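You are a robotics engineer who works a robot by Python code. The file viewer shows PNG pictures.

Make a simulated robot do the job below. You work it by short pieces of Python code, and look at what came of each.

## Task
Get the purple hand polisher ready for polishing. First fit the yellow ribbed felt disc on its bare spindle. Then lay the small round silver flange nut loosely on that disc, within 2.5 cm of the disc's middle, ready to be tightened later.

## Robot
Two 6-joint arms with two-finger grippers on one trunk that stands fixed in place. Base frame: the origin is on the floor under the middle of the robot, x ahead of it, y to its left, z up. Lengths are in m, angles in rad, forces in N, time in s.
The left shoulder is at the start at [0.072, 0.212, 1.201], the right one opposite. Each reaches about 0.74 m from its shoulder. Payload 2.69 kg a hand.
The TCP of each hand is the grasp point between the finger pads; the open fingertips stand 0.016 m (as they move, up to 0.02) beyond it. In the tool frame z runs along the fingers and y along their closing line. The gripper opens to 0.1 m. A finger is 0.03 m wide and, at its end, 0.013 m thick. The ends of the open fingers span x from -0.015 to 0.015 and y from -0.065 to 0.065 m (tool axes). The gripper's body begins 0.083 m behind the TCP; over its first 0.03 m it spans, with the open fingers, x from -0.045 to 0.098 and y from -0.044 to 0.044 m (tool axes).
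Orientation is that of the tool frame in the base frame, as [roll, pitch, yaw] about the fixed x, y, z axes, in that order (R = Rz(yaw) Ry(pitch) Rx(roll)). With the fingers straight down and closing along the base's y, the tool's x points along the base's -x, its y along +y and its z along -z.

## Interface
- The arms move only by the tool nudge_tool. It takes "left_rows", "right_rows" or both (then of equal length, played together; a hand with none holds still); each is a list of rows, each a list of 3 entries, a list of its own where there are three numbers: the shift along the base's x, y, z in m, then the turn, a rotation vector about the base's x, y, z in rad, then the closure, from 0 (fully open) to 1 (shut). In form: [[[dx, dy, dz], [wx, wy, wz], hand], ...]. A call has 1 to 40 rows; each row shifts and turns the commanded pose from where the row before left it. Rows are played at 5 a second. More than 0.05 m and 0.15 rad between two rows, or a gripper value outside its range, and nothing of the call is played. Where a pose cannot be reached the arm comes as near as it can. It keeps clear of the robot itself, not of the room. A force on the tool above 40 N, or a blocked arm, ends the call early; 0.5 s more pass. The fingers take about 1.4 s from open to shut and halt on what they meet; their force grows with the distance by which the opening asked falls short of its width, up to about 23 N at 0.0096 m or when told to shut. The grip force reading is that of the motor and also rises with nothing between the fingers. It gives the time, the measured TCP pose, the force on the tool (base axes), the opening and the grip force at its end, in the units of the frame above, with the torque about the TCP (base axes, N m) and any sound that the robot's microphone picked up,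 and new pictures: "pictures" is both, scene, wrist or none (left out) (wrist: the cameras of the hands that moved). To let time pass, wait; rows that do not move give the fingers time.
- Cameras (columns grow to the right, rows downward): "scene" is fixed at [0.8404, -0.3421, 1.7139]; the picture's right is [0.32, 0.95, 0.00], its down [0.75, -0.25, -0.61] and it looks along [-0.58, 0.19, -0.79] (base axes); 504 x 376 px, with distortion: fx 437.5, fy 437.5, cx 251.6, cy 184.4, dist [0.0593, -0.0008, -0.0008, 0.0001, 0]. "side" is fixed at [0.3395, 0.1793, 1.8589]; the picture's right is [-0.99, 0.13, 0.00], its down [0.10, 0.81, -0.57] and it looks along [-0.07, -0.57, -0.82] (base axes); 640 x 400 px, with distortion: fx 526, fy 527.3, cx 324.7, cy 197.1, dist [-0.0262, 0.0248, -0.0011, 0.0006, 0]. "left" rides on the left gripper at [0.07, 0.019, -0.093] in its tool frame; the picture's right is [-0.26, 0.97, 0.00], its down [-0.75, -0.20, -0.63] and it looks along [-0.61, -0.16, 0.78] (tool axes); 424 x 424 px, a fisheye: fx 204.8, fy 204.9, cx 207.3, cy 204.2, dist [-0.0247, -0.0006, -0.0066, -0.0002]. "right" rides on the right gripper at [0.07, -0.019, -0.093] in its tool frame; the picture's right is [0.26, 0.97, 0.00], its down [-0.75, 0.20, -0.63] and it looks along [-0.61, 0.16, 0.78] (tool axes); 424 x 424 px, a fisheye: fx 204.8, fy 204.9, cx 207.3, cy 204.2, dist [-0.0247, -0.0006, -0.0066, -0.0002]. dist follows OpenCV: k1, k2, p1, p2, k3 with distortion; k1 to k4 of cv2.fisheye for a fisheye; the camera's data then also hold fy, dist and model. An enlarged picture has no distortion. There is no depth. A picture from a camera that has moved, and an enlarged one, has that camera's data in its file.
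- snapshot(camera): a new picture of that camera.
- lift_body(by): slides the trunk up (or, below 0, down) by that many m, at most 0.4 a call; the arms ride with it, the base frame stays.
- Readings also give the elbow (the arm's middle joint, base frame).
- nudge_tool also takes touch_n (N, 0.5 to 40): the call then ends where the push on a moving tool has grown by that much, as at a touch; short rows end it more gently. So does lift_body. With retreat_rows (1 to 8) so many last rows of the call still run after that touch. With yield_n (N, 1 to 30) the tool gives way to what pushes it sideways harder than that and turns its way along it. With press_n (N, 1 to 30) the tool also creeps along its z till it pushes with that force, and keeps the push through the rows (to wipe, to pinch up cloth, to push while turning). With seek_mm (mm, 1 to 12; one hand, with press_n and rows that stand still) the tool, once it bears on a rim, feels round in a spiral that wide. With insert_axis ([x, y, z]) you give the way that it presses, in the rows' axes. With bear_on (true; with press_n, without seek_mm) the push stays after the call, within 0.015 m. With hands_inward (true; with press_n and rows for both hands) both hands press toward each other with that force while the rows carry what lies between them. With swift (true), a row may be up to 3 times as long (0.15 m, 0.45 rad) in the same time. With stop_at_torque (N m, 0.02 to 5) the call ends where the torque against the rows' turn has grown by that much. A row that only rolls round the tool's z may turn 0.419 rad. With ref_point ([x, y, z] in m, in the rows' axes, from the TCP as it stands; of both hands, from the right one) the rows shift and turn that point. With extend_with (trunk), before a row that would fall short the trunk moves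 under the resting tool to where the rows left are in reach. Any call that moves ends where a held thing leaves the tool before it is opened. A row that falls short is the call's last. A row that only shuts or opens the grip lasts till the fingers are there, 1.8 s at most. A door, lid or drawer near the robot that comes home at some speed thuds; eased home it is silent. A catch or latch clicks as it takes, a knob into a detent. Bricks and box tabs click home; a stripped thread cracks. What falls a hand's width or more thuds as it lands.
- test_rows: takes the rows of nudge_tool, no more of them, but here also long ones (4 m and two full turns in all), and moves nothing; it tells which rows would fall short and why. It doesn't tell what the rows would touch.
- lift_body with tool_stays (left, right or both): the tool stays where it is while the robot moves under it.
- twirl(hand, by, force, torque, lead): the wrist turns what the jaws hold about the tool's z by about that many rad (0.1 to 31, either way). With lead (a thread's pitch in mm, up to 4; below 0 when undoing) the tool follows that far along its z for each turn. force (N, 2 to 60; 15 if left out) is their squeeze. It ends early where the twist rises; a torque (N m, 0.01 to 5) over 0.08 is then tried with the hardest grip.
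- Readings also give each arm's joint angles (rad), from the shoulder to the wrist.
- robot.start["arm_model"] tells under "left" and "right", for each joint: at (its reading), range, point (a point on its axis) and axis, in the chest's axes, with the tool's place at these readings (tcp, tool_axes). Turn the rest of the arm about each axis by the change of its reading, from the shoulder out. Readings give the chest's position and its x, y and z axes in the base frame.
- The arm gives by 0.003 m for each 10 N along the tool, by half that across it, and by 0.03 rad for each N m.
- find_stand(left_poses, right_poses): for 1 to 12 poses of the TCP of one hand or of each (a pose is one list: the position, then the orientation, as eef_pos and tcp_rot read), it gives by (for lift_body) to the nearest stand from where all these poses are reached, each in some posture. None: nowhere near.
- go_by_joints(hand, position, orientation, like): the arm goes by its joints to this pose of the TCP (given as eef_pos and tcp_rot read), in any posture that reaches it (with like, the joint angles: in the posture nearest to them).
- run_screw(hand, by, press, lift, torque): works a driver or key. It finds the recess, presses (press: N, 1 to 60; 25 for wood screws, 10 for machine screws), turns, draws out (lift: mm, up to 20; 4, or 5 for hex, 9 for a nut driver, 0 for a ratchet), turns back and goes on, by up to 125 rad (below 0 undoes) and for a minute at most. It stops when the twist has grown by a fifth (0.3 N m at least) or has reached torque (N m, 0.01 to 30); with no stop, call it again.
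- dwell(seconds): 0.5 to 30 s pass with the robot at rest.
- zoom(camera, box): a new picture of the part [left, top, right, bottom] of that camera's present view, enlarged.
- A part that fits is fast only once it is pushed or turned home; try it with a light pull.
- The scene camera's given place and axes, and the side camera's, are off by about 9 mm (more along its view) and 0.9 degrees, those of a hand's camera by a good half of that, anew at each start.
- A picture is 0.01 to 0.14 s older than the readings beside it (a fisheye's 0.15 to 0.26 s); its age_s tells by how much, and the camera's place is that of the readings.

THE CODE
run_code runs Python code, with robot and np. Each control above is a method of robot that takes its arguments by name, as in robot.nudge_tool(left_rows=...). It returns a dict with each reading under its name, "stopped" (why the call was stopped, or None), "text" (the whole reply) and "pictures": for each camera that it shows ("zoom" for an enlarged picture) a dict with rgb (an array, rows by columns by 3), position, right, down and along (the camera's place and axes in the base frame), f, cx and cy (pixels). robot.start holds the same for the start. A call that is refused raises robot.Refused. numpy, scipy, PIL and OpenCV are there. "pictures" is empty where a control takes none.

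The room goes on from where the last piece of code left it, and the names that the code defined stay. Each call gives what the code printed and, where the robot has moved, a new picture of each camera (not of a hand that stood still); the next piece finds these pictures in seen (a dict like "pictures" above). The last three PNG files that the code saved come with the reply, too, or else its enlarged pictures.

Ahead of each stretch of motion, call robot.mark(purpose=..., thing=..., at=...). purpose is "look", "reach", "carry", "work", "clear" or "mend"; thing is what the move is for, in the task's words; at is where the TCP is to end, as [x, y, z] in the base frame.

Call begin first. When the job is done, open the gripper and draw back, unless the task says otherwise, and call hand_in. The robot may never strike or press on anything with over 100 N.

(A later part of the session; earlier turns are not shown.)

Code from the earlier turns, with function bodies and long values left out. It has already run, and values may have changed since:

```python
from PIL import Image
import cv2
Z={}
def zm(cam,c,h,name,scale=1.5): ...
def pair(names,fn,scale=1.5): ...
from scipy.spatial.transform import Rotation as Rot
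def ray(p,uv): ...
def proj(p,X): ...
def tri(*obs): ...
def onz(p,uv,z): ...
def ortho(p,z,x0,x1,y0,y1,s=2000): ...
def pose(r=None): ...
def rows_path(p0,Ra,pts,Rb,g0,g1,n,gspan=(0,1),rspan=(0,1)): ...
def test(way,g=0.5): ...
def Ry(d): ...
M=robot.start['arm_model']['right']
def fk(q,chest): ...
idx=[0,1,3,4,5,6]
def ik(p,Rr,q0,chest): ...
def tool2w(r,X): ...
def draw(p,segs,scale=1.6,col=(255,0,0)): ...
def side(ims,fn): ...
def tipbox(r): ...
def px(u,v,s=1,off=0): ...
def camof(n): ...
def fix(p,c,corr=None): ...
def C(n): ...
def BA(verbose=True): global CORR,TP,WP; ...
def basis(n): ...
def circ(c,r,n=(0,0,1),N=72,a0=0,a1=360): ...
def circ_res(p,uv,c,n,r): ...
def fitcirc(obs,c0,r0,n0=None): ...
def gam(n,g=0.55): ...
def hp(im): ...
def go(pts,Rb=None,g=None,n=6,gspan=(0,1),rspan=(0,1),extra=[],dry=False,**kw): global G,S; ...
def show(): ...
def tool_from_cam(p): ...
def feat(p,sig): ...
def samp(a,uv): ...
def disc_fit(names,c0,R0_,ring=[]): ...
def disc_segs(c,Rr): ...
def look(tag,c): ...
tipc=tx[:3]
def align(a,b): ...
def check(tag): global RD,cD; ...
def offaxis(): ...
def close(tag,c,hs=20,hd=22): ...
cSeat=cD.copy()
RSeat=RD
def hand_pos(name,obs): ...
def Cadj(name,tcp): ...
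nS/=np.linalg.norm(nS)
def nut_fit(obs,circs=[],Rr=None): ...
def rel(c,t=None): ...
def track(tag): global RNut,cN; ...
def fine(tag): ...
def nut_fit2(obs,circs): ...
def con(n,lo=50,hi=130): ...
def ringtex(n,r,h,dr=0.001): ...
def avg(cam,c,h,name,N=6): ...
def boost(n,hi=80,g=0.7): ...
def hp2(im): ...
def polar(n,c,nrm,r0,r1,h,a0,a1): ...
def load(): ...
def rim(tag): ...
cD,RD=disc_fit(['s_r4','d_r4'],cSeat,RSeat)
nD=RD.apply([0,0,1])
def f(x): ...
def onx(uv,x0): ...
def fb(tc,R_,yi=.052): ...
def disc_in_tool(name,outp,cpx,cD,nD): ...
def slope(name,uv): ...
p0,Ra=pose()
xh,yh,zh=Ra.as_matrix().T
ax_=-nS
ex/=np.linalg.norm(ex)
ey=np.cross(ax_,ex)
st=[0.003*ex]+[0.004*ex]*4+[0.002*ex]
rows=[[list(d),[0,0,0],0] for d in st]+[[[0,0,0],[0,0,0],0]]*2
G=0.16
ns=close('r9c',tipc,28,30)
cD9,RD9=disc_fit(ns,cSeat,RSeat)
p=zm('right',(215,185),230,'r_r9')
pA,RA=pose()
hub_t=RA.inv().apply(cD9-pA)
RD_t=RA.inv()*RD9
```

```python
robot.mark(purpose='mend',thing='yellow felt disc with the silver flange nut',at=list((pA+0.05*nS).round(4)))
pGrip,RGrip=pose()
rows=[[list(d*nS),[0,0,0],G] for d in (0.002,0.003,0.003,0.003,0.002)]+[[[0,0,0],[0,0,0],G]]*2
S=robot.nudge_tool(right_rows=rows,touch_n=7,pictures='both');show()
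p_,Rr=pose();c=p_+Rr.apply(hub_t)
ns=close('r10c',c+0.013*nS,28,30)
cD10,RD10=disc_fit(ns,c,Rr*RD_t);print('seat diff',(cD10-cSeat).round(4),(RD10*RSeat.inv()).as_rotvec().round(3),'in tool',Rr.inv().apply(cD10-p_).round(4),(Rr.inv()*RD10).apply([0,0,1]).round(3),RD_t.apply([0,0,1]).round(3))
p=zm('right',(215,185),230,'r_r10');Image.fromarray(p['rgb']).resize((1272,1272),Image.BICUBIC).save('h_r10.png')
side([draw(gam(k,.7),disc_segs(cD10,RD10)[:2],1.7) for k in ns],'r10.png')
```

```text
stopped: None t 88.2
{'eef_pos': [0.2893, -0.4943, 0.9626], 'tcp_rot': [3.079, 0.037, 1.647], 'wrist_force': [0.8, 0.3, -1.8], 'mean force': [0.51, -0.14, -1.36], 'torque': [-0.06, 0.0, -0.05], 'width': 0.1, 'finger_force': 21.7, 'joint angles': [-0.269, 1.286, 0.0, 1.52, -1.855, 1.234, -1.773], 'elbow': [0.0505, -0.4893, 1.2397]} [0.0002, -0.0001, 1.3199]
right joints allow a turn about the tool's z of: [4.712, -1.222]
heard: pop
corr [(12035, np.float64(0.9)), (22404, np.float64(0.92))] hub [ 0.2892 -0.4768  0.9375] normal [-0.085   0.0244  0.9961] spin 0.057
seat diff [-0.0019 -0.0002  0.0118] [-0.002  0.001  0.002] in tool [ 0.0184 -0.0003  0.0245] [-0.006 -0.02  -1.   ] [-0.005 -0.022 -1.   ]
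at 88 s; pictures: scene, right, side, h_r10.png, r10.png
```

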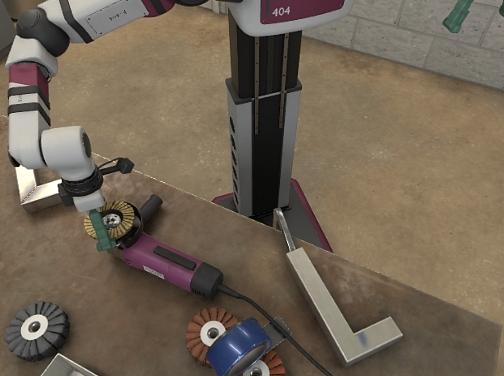

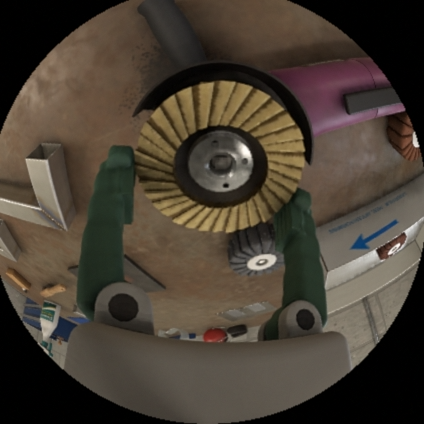

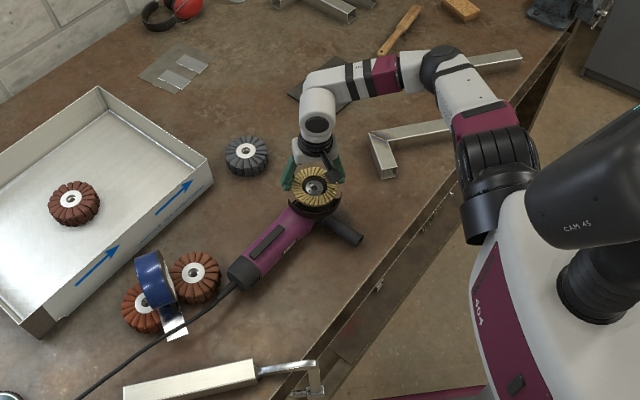

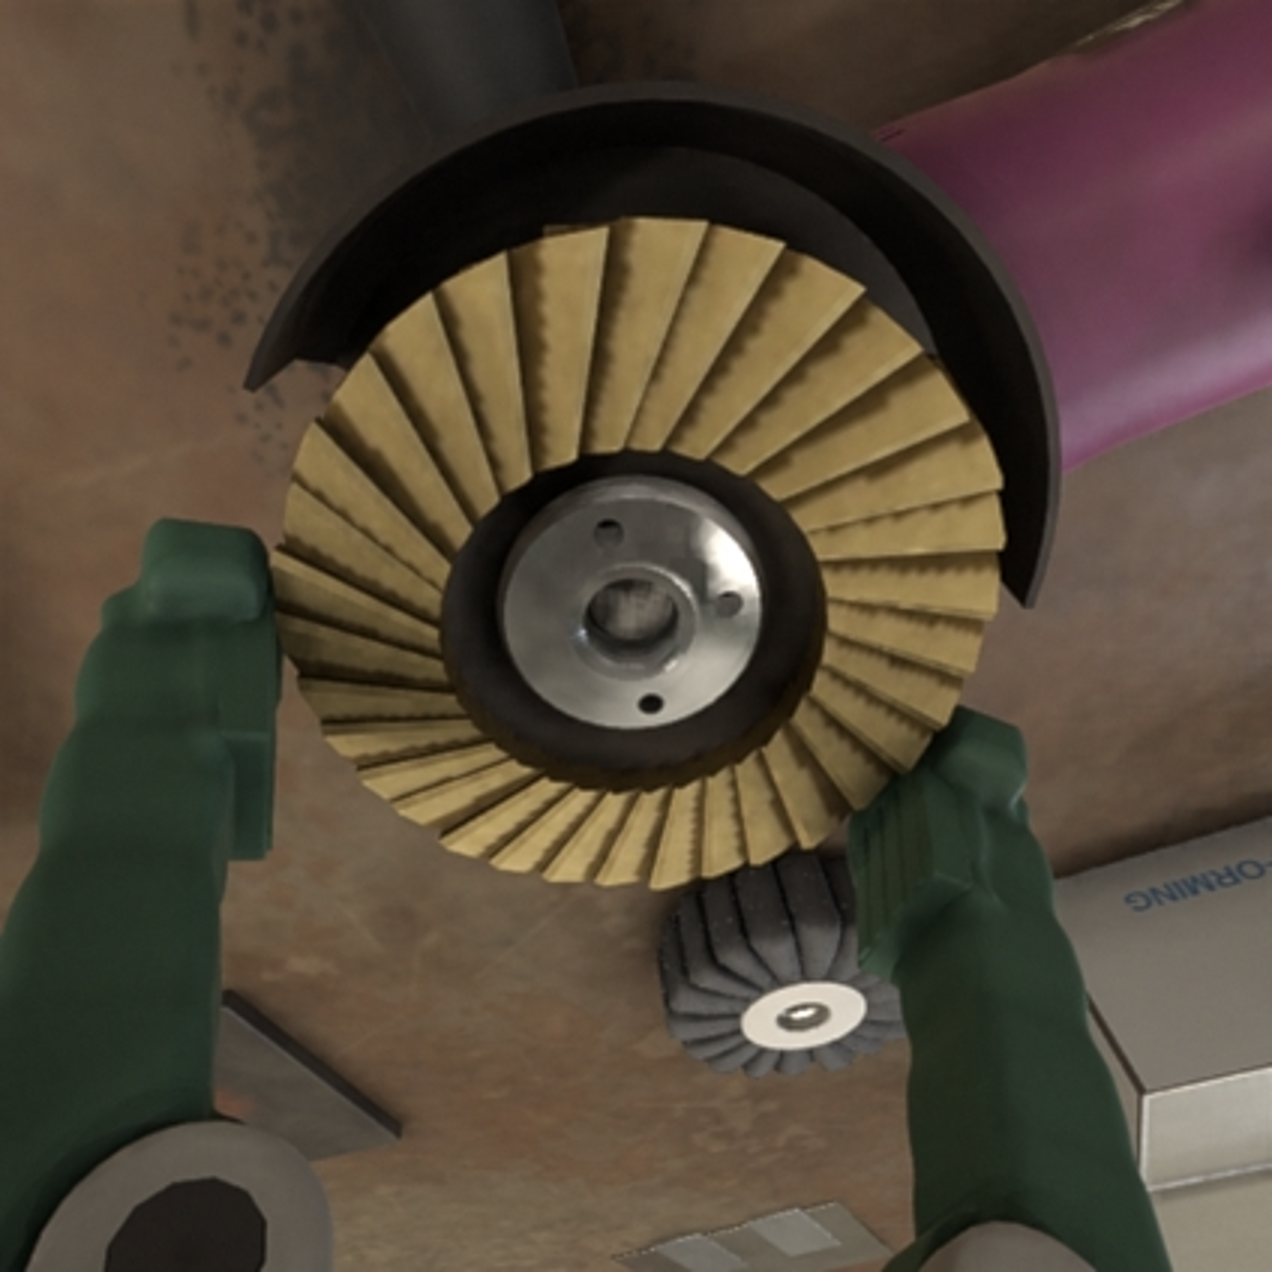

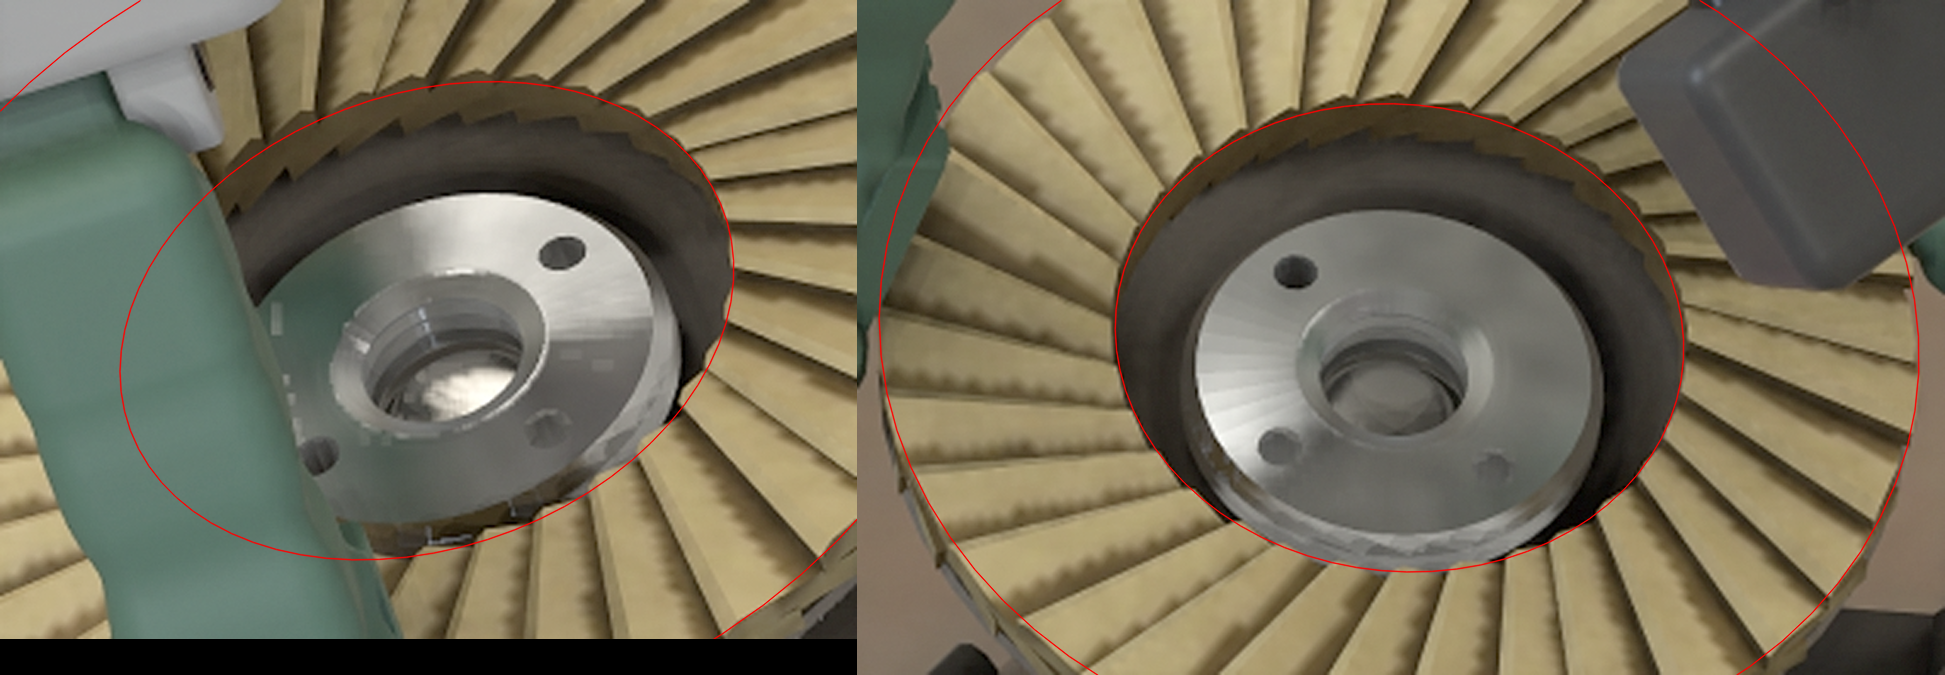

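```python
p0,Ra=pose();pLift,RLift=p0.copy(),Ra
yh=Ra.apply([0,1,0])
Rt_=Rot.from_rotvec(yh*np.radians(48))*Ra;print(Rt_.apply([0,0,1]))
pTop=p0+0.034*nS+[0,-0.006,0]
rows=[[list(0.004*nS),[0,0,0],G],[list(0.007*nS),[0,0,0],G]]+rows_path(p0+0.011*nS,Ra,[p0+0.03*nS,pTop],Rt_,G,G,9)+[[[0,0,0],[0,0,0],G]]*3
print(max(np.linalg.norm(r[1]) for r in rows),robot.test_rows(right_rows=rows)['text'].split('\nat ')[0])
S=robot.nudge_tool(right_rows=rows,pictures='both');show()
p=zm('right',(215,185),230,'r_r11');Image.fromarray(p['rgb']).resize((1272,1272),Image.BICUBIC).save('h_r11.png')
```

```text
[-0.0129  0.719  -0.6949]
0.12755986631859795 every row is in reach
stopped: None t 91.0
{'eef_pos': [0.2866, -0.5, 0.999], 'tcp_rot': [3.043, -0.801, 1.718], 'wrist_force': [0.3, -0.6, -0.8], 'mean force': [-0.54, 0.25, -1.78], 'torque': [-0.06, -0.01, 0.02], 'width': 0.1, 'finger_force': 22.9, 'joint angles': [0.241, 1.112, 0.0, 0.349, -1.557, 1.946, -2.697], 'elbow': [0.1475, -0.4677, 1.2055]} [-0.0003, -0.0001, 1.3199]
right joints allow a turn about the tool's z of: [5.585, -0.175]
at 91 s; pictures: scene, right, side, h_r11.png
```

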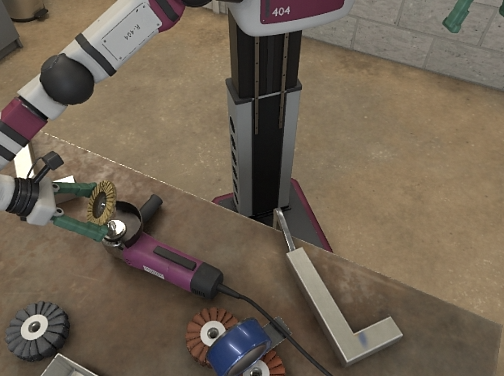

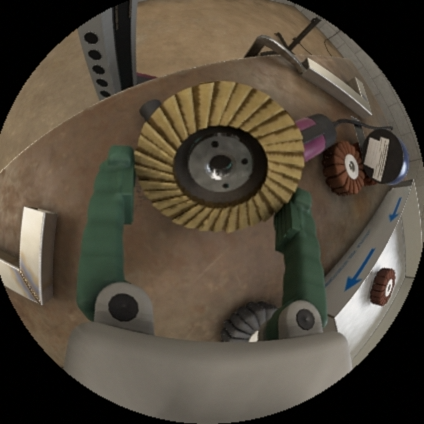

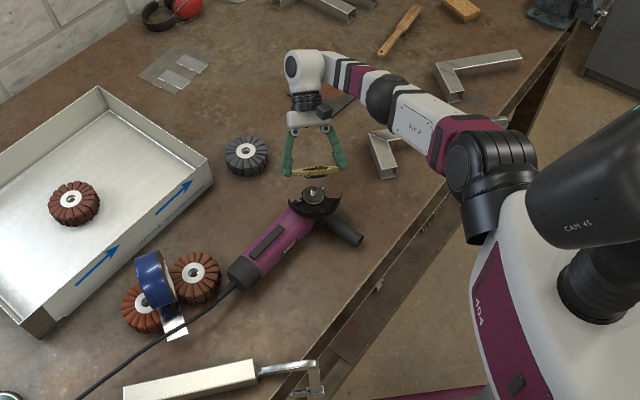

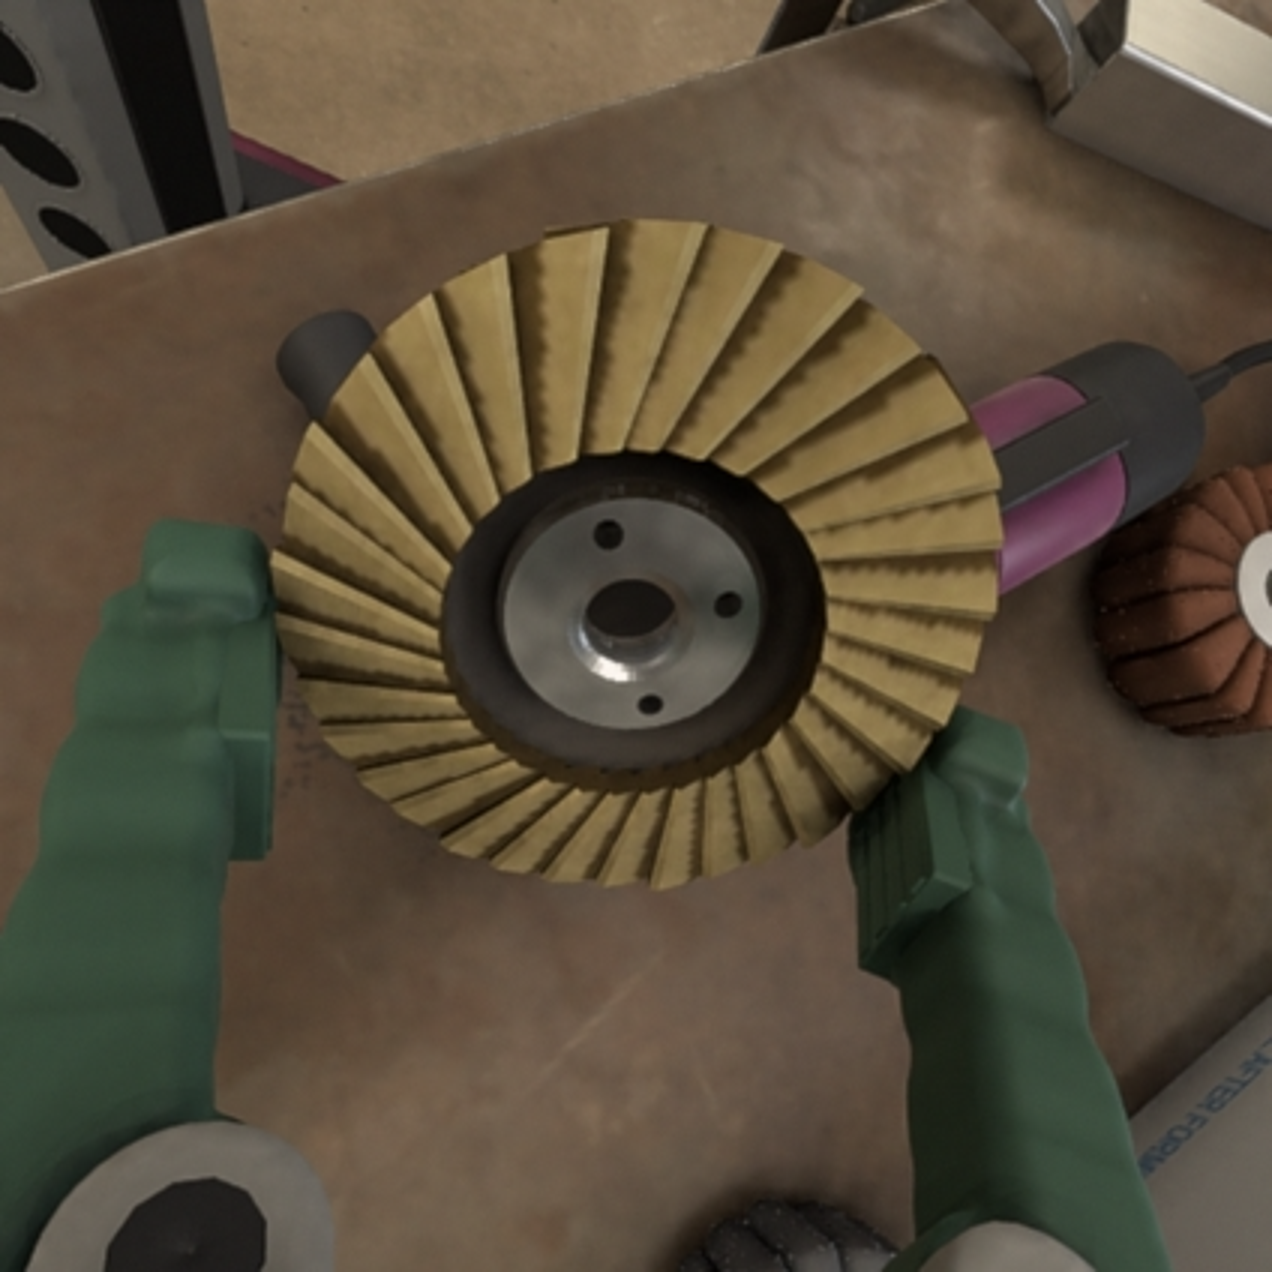

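```python
W0=857
n10=RD10.apply([0,0,1])
hs_=[]
for a,b in [((318,457),(1296,271)),((546,428),(1279,446)),((562,252),(1492,467))]:
    X,e=tri((C('s_r10c'),px(*a,1.7)),(C('d_r10c'),px(*b,1.7,W0)));hs_.append(X);print(X.round(4),e,'over hub top',round((X-cD10)@n10,4))
print('centre',RD10.inv().apply((hs_[0]+hs_[2])/2-cD10).round(4))
hs9=[]
for a,b in [((313,417),(1303,245)),((540,386),(1297,423)),((544,207),(1507,434))]:
    X,e=tri((C('s_r9c'),px(*a,1.7)),(C('d_r9c'),px(*b,1.7,W0)));hs9.append(X);print(X.round(4),e,'over hub top',round((X-cD9)@n10,4))
print('centre',RD9.inv().apply((hs9[0]+hs9[2])/2-cD9).round(4))
p_,Rr=pose();c=p_+Rr.apply(hub_t);n_=(Rr*RD_t).apply([0,0,1])
ns=close('r11c',c+0.008*n_,44,36)
side([draw(gam(k,.6),[],1.7) for k in ns],'r11.png')
ns=close('r11t',tipc-0.008*nS,22,24)
side([draw(gam(k,.7),[],1.7) for k in ns],'r11t.png')
```

```text
[ 0.2969 -0.4886  0.9461] [0.0, 0.0] over hub top 0.0076
[ 0.3005 -0.4684  0.9462] [0.0003, 0.0003] over hub top 0.0079
[ 0.2806 -0.4648  0.9443] [0.0003, 0.0003] over hub top 0.0078
centre [ 0.0001 -0.0001  0.0077]
[ 0.2983 -0.4875  0.9403] [0.0, 0.0] over hub top 0.014
[ 0.301  -0.4675  0.9394] [0.0002, 0.0002] over hub top 0.0134
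[ 0.281  -0.4646  0.9383] [0.0003, 0.0003] over hub top 0.014
centre [-0.      0.0003  0.014 ]
at 91 s; pictures: r11.png, r11t.png
```

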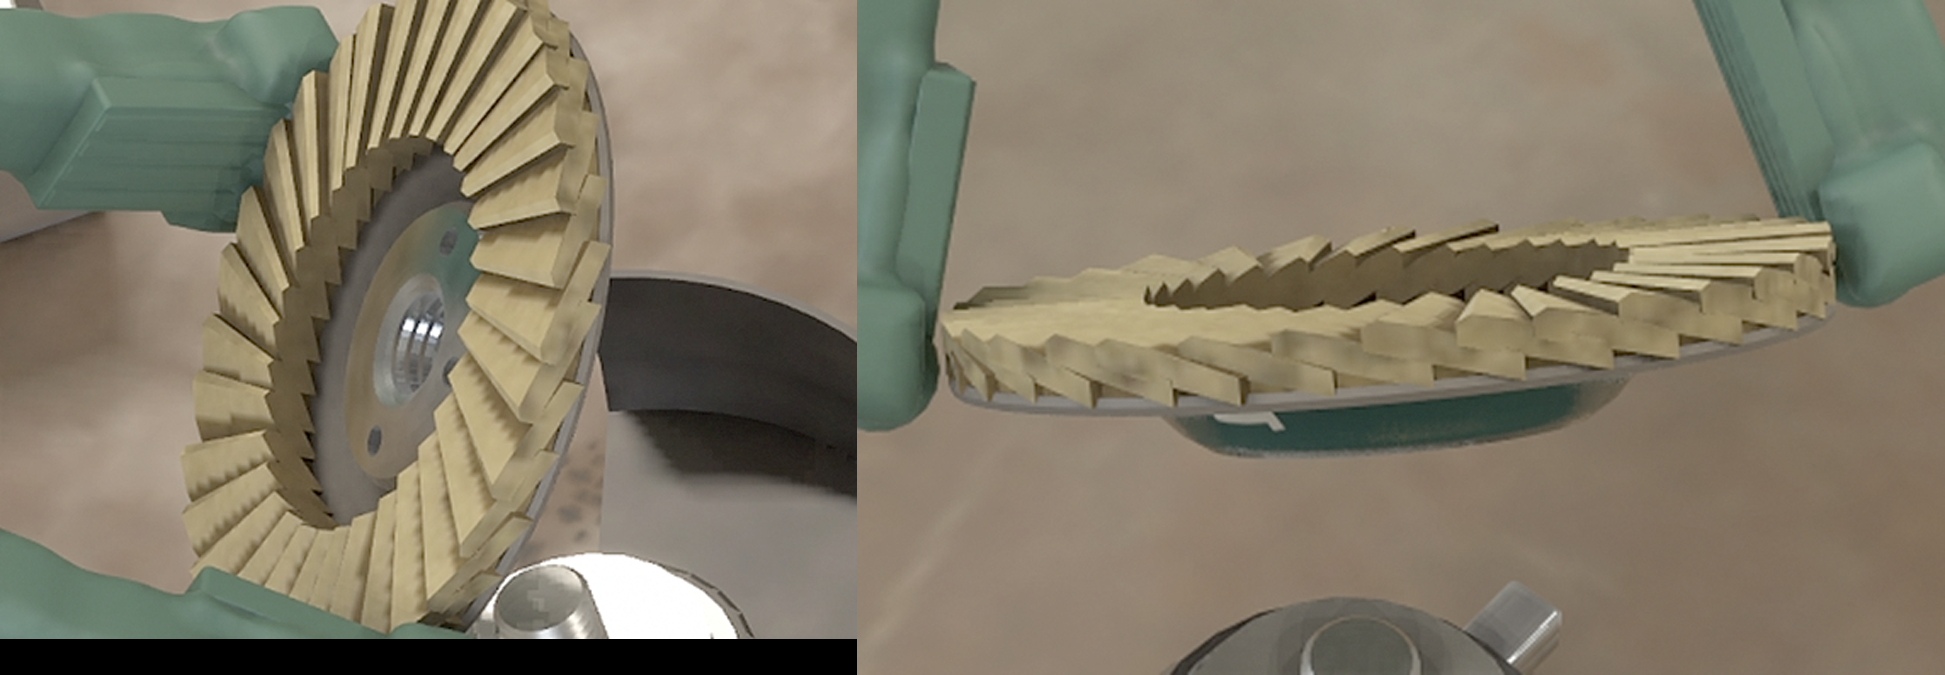

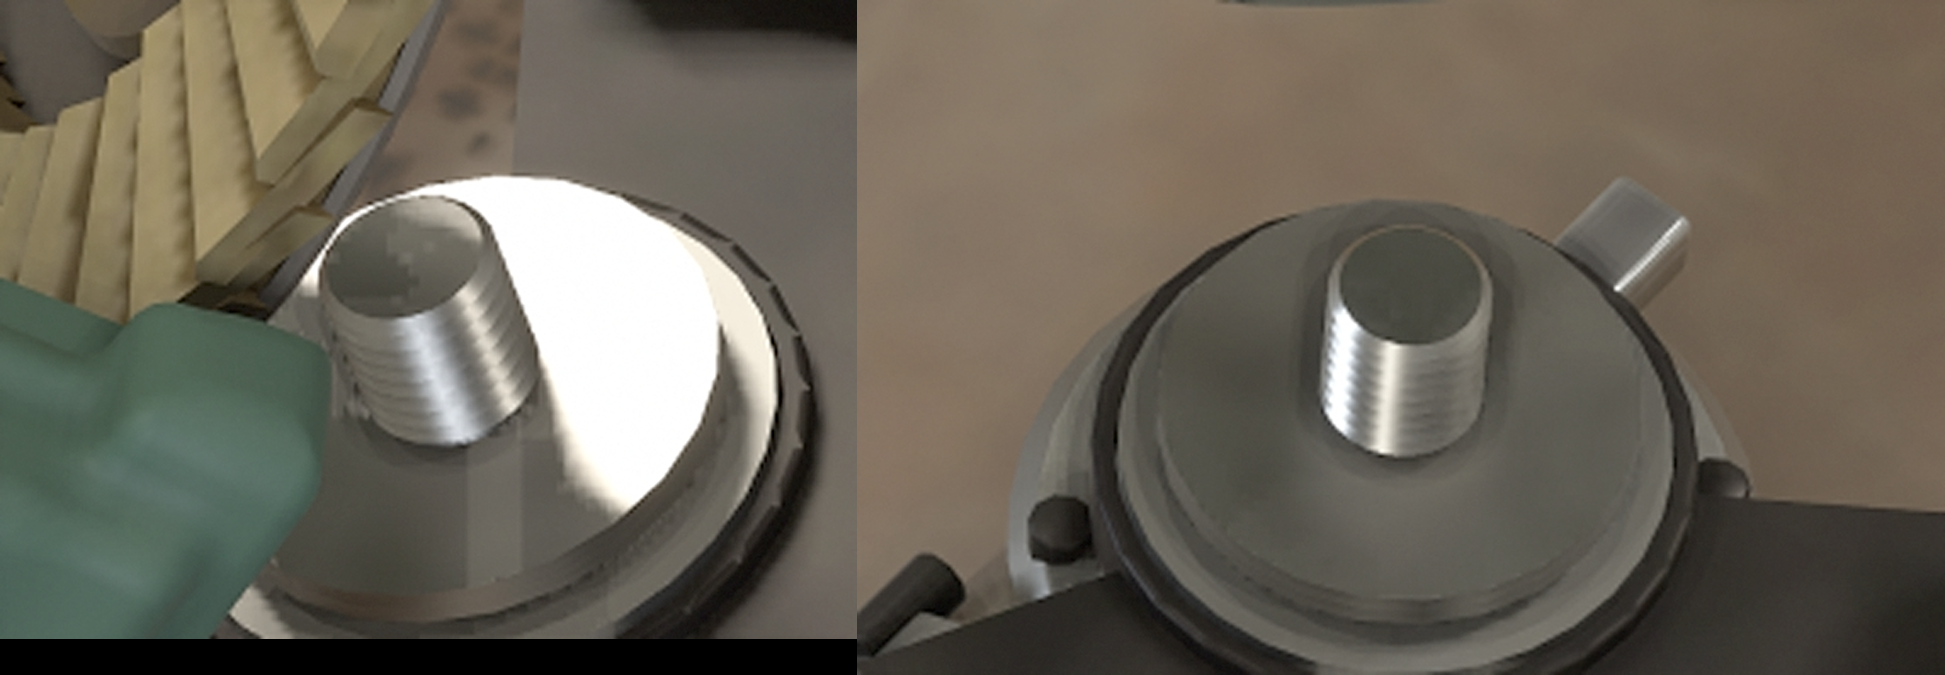

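```python
print(M.keys(), [ (j['range']) for j in M['joints']] if 'joints' in M else '')
p0,Ra=pose();yh=Ra.apply([0,1,0]);chest=np.array(S['chest position']);q0=np.array(S['right_joint angles'])
print('disc normal',(Ra*RD_t).apply([0,0,1]),np.degrees(np.arccos((Ra*RD_t).apply([0,0,1])[2])))
for da in (12,16,20):
  for sh in ([0,0,0],[0,0.02,0.01],[0,0.04,0.02],[-0.02,0.03,0.02]):
    Rb=Rot.from_rotvec(yh*np.radians(da))*Ra
    q,e=ik(p0+sh,Rb,q0,chest)
    rows=rows_path(p0,Ra,[p0+sh],Rb,G,G,4)
    print(da,sh,q.round(2),round(e,4),robot.test_rows(right_rows=rows)['text'].split('\nat ')[0][:110])
```

```text
dict_keys(['at', 'range', 'point', 'axis', 'slides', 'tcp', 'tool_axes']) 
disc normal [-0.0137 -0.7265  0.687 ] 46.605576466894206
12 [0, 0, 0] [ 0.44  1.09  0.   -0.03 -1.74  2.06 -2.93] 0.02 right hand would fall short: row 2, 3 (row 2: joint 3, 5 at its end (1 is at the shoulder); short by 0.001 m a
12 [0, 0.02, 0.01] [ 0.46  1.07  0.   -0.03 -1.75  2.1  -2.92] 0.0047 right hand would fall short: row 3 (row 3: joint 5 at its end (1 is at the shoulder); short by 0.005 m and 0.0
12 [0, 0.04, 0.02] [ 0.21  1.07  0.    0.43 -1.42  2.08 -2.6 ] 0.0 right hand would fall short: row 3 (row 3: joint 5 at its end (1 is at the shoulder); short by 0.01 m and 0.07
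12 [-0.02, 0.03, 0.02] [ 0.16  1.09  0.    0.42 -1.4   2.09 -2.64] 0.0 right hand would fall short: row 3 (row 3: joint 5 at its end (1 is at the shoulder); short by 0.011 m and 0.0
16 [0, 0, 0] [ 0.42  1.08  0.   -0.03 -1.71  2.09 -2.93] 0.0287 right hand would fall short: row 2, 3 (row 2: joint 3, 5 at its end (1 is at the shoulder); short by 0.001 m a
16 [0, 0.02, 0.01] [ 0.44  1.07  0.   -0.03 -1.72  2.13 -2.91] 0.0133 right hand would fall short: row 2, 3 (row 2: joint 5 at its end (1 is at the shoulder); short by 0.004 m and 
16 [0, 0.04, 0.02] [ 0.34  1.05  0.    0.17 -1.57  2.16 -2.76] 0.0 right hand would fall short: row 2, 3, 4 (row 2: joint 5 at its end (1 is at the shoulder); short by 0.006 m a
16 [-0.02, 0.03, 0.02] [ 0.3   1.07  0.    0.16 -1.57  2.18 -2.81] 0.0 right hand would fall short: row 2, 3, 4 (row 2: joint 5 at its end (1 is at the shoulder); short by 0.005 m a
20 [0, 0, 0] [ 0.41  1.07  0.   -0.03 -1.69  2.12 -2.92] 0.0374 right hand would fall short: row 2, 3, 4 (row 2: joint 3, 5 at its end (1 is at the shoulder); short by 0.002 
20 [0, 0.02, 0.01] [ 0.43  1.06  0.   -0.03 -1.69  2.16 -2.91] 0.0217 right hand would fall short: row 2, 3, 4 (row 2: joint 3, 5 at its end (1 is at the shoulder); short by 0.007 
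20 [0, 0.04, 0.02] [ 0.45  1.04  0.   -0.03 -1.7   2.2  -2.9 ] 0.006 right hand would fall short: row 2, 3, 4 (row 2: joint 5 at its end (1 is at the shoulder); short by 0.011 m a
20 [-0.02, 0.03, 0.02] [ 0.4   1.06  0.   -0.03 -1.7   2.21 -2.94] 0.0065 right hand would fall short: row 2, 3, 4 (row 2: joint 5 at its end (1 is at the shoulder); short by 0.01 m an
at 91 s; pictures: scene, side
```

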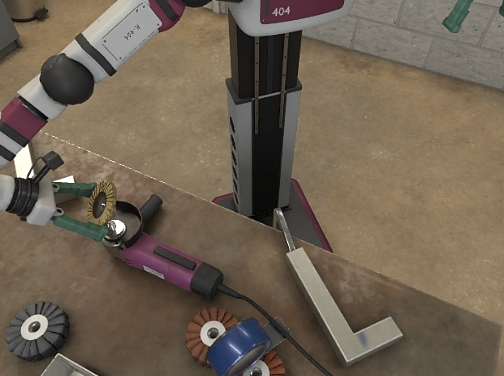

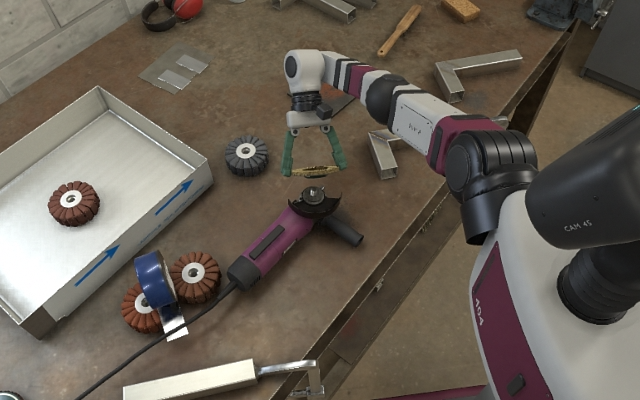

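```python
RG=np.array([r if r is not None else [0,0] for r in M['range']],float);print(RG)
for tilt in (58,63,68):
  for az in (90,75,60,45):
    for sh in ([0,0,0.005],[0,0.03,0.02]):
        zt=np.array([np.sin(np.radians(tilt))*np.cos(np.radians(az)),np.sin(np.radians(tilt))*np.sin(np.radians(az)),-np.cos(np.radians(tilt))])
        yt=np.array([np.sin(np.radians(az)),-np.cos(np.radians(az)),0]);Rb=Rot.from_matrix(np.stack([np.cross(yt,zt),yt,zt],1))
        q,e=ik(p0+sh,Rb,q0,chest);_,_,Jp=fk(q,chest)
        print(tilt,az,sh,q.round(2),round(e,4),'margin',np.minimum(q-RG[:,0],RG[:,1]-q)[idx].min().round(2),'turn',np.degrees((Rb*Ra.inv()).magnitude()).round(0),'wrist',Jp[5].round(2))
```

```text
[[-1.1519  2.9671]
 [-0.4014  2.5656]
 [ 0.      0.    ]
 [ 0.0349  2.5133]
 [-2.8623  2.8623]
 [-2.0071  2.0071]
 [-3.002   3.002 ]]
58 90 [0, 0, 0.005] [ 0.43  1.09  0.   -0.03 -1.71  2.06 -2.83] 0.0167 margin -0.07 turn 13.0 wrist [ 0.28 -0.66  1.13]
58 90 [0, 0.03, 0.02] [ 0.25  1.07  0.    0.32 -1.46  2.09 -2.57] 0.0 margin -0.08 turn 13.0 wrist [ 0.29 -0.64  1.13]
58 75 [0, 0, 0.005] [ 0.33  1.08  0.   -0.04 -1.45  2.02 -2.66] 0.0013 margin -0.07 turn 23.0 wrist [ 0.24 -0.67  1.11]
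58 75 [0, 0.03, 0.02] [-0.05  1.1   0.    0.66 -1.04  1.82 -2.26] 0.0 margin 0.19 turn 23.0 wrist [ 0.24 -0.64  1.13]
58 60 [0, 0, 0.005] [-0.15  1.09  0.    0.63 -0.88  1.66 -2.21] 0.0 margin 0.34 turn 36.0 wrist [ 0.2  -0.65  1.11]
58 60 [0, 0.03, 0.02] [-0.33  1.14  0.    0.97 -0.75  1.47 -2.09] 0.0 margin 0.54 turn 36.0 wrist [ 0.2  -0.62  1.13]
58 45 [0, 0, 0.005] [-0.44  1.11  0.    1.   -0.6   1.26 -2.06] 0.0 margin 0.72 turn 50.0 wrist [ 0.16 -0.62  1.11]
58 45 [0, 0.03, 0.02] [-0.58  1.17  0.    1.26 -0.51  1.08 -2.04] 0.0 margin 0.57 turn 50.0 wrist [ 0.16 -0.59  1.13]
63 90 [0, 0, 0.005] [ 0.41  1.08  0.   -0.04 -1.66  2.1  -2.82] 0.0271 margin -0.09 turn 18.0 wrist [ 0.27 -0.66  1.12]
63 90 [0, 0.03, 0.02] [ 0.44  1.06  0.   -0.03 -1.68  2.16 -2.8 ] 0.0037 margin -0.15 turn 18.0 wrist [ 0.28 -0.65  1.12]
63 75 [0, 0, 0.005] [ 0.31  1.06  0.   -0.03 -1.39  2.05 -2.66] 0.011 margin -0.07 turn 26.0 wrist [ 0.23 -0.67  1.11]
63 75 [0, 0.03, 0.02] [ 0.03  1.06  0.    0.5  -1.07  1.93 -2.33] 0.0 margin 0.07 turn 26.0 wrist [ 0.24 -0.65  1.11]
63 60 [0, 0, 0.005] [-0.05  1.05  0.    0.45 -0.9   1.79 -2.28] 0.0 margin 0.22 turn 38.0 wrist [ 0.2  -0.66  1.1 ]
63 60 [0, 0.03, 0.02] [-0.28  1.09  0.    0.87 -0.73  1.56 -2.14] 0.0 margin 0.44 turn 38.0 wrist [ 0.2  -0.63  1.11]
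63 45 [0, 0, 0.005] [-0.39  1.06  0.    0.91 -0.57  1.35 -2.12] 0.0 margin 0.65 turn 52.0 wrist [ 0.16 -0.63  1.1 ]
63 45 [0, 0.03, 0.02] [-0.54  1.12  0.    1.19 -0.48  1.16 -2.09] 0.0 margin 0.61 turn 52.0 wrist [ 0.16 -0.6   1.11]
68 90 [0, 0, 0.005] [ 0.39  1.07  0.   -0.04 -1.62  2.14 -2.81] 0.0374 margin -0.13 turn 23.0 wrist [ 0.27 -0.66  1.11]
68 90 [0, 0.03, 0.02] [ 0.42  1.05  0.   -0.04 -1.63  2.2  -2.79] 0.0136 margin -0.19 turn 23.0 wrist [ 0.28 -0.65  1.11]
68 75 [0, 0, 0.005] [ 0.28  1.05  0.   -0.03 -1.33  2.08 -2.65] 0.0204 margin -0.08 turn 29.0 wrist [ 0.23 -0.66  1.1 ]
68 75 [0, 0.03, 0.02] [ 0.16  1.03  0.    0.25 -1.16  2.06 -2.46] 0.0 margin -0.06 turn 29.0 wrist [ 0.24 -0.65  1.1 ]
68 60 [0, 0, 0.005] [ 0.25  1.01  0.   -0.12 -1.15  2.03 -2.57] 0.0 margin -0.15 turn 40.0 wrist [ 0.19 -0.66  1.08]
68 60 [0, 0.03, 0.02] [-0.22  1.04  0.    0.75 -0.72  1.67 -2.18] 0.0 margin 0.34 turn 40.0 wrist [ 0.19 -0.63  1.1 ]
68 45 [0, 0, 0.005] [-0.33  1.02  0.    0.8  -0.55  1.45 -2.17] 0.0 margin 0.55 turn 53.0 wrist [ 0.15 -0.63  1.08]
68 45 [0, 0.03, 0.02] [-0.49  1.06  0.    1.12 -0.46  1.25 -2.13] 0.0 margin 0.66 turn 53.0 wrist [ 0.15 -0.6   1.1 ]
at 91 s; pictures: none, as the robot has not moved
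```

```python
def Rtilt(tilt,az):
    zt=np.array([np.sin(np.radians(tilt))*np.cos(np.radians(az)),np.sin(np.radians(tilt))*np.sin(np.radians(az)),-np.cos(np.radians(tilt))])
    yt=np.array([np.sin(np.radians(az)),-np.cos(np.radians(az)),0]);return Rot.from_matrix(np.stack([np.cross(yt,zt),yt,zt],1))
p0,Ra=pose()
rows=go([p0+[0,0.03,0.02]],Rtilt(63,72),None,6,extra=[[[0,0,0],[0,0,0],G]]*3,dry=True)
tr=robot.test_rows(right_rows=rows)['text']
if tr.startswith('every row'):
    S=robot.nudge_tool(right_rows=rows,pictures='both');show()
    p=zm('right',(215,185),230,'r_r12');Image.fromarray(p['rgb']).resize((1272,1272),Image.BICUBIC).save('h_r12.png')
    print('tilt',np.degrees(np.arccos((pose()[1]*RD_t).apply([0,0,1])[2])))
```

```text
every row is in reach
stopped: None t 92.9
{'eef_pos': [0.2864, -0.4708, 1.0182], 'tcp_rot': [-3.134, -1.106, 1.25], 'wrist_force': [0.5, -0.2, -0.4], 'mean force': [-0.1, -0.04, -1.57], 'torque': [0.0, 0.04, 0.02], 'width': 0.1, 'finger_force': 21.9, 'joint angles': [-0.023, 1.059, 0.0, 0.548, -1.004, 1.881, -2.293], 'elbow': [0.0923, -0.4629, 1.1763]} [0.0003, -0.0002, 1.3199]
right joints allow a turn about the tool's z of: [5.236, -0.698]
tilt 63.685365958760784
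at 93 s; pictures: scene, right, side, h_r12.png
```

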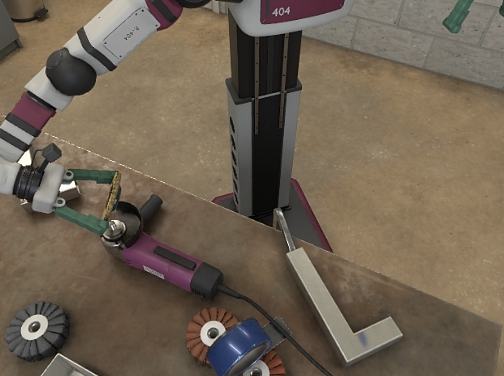

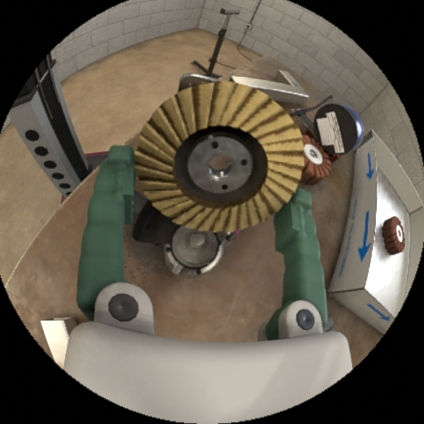

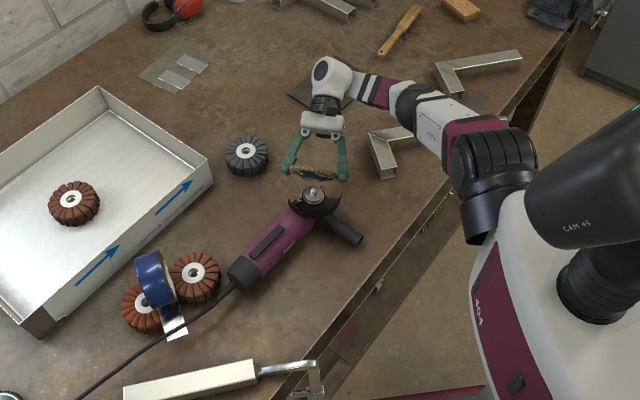

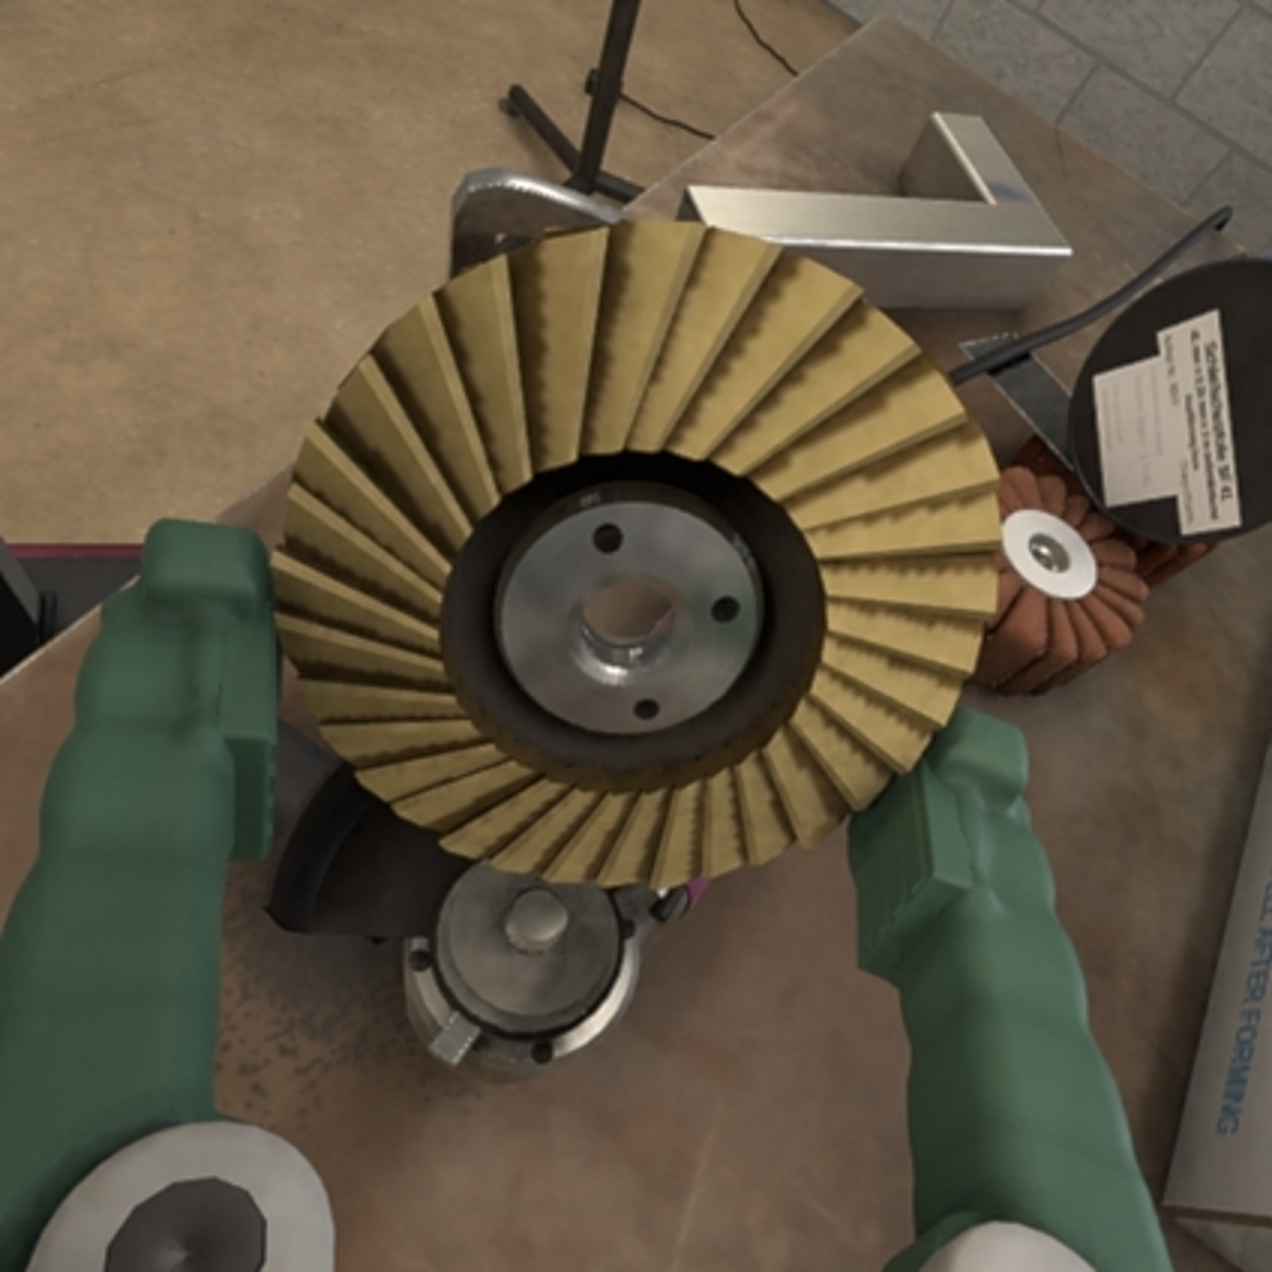

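```python
p=zm('right',(218,165),90,'r_r12z');Image.fromarray((255*(p['rgb']/255.)**.6).astype(np.uint8)).resize((1272,1272),Image.BICUBIC).save('h_r12z.png')
from scipy.ndimage import gaussian_filter as gf
def darkc(name,uv,r=7):
    im=Z[name]['rgb'].astype(float).mean(2);u,v=px(*uv,3);yy,xx=np.mgrid[:im.shape[0],:im.shape[1]]
    for it in range(4):
        d=np.hypot(xx-u,yy-v);bg=np.median(im[(d>r-1)&(d<r+1)]);w=np.clip(bg*0.85-im,0,None)*(d<r-0.5);w=np.minimum(w,np.percentile(w[w>0],50));u,v=(w*xx).sum()/w.sum(),(w*yy).sum()/w.sum()
    return np.array([u,v])
def ontool(name,uv,z):
    pc=C(name);t_,R_=tool_from_cam(Z[name]);o,d=ray(pc,uv);o=R_.inv().apply(o-t_);d=R_.inv().apply(d);return (o+d*(z-o[2])/d[2])
for nm,hl in [('r_r10',[(608,531),(728,603),(650,703)]),('r_r11',[(608,533),(728,604),(650,704)]),('r_r12',[(607,538),(724,608),(646,708)])]:
    X=np.array([ontool(nm,darkc(nm,h),0.0165) for h in hl]);print(nm,(X[:,:2]*1000).round(2).tolist(),'centre',((X[0]+X[2])[:2]*500).round(2),'dia',np.linalg.norm(X[0]-X[2]).round(4))
# felt motion in the picture
a=Z['r_r10']['rgb'].astype(np.float32).mean(2)
for nm in ('r_r11','r_r12'):
    b=Z[nm]['rgb'].astype(np.float32).mean(2)
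    for (u0,v0,u1,v1) in [(170,90,260,140),(105,170,145,230),(280,160,320,220),(170,268,260,288)]:
        A_=a[v0:v1,u0:u1]-gf(a,3)[v0:v1,u0:u1];B_=b[v0:v1,u0:u1]-gf(b,3)[v0:v1,u0:u1]
        wm=np.eye(2,3,dtype=np.float32)
        try:cc_,wm=cv2.findTransformECC(A_,B_,wm,cv2.MOTION_TRANSLATION);print(nm,wm[:,2].round(2),round(cc_,2))
        except Exception as e: print('fail')
```

```text
r_r10 [[32.05, -8.17], [25.46, 11.64], [6.21, 6.67]] centre [19.13 -0.75] dia 0.0298
r_r11 [[31.3, -7.97], [25.73, 12.08], [6.09, 6.67]] centre [18.7  -0.65] dia 0.0292
r_r12 [[30.78, -7.89], [24.9, 11.96], [5.09, 6.33]] centre [17.94 -0.78] dia 0.0294
r_r11 [0.04 0.07] 1.0
r_r11 [0.34 0.08] 0.96
r_r11 [-0.09 -0.24] 0.98
r_r11 [-0.05  0.02] 0.95
r_r12 [-0.05 -0.66] 0.95
r_r12 [ 0.56 -0.07] 0.9
r_r12 [-0.98 -0.89] 0.94
r_r12 [0.24 0.18] 0.97
at 93 s; pictures: h_r12z.png
```

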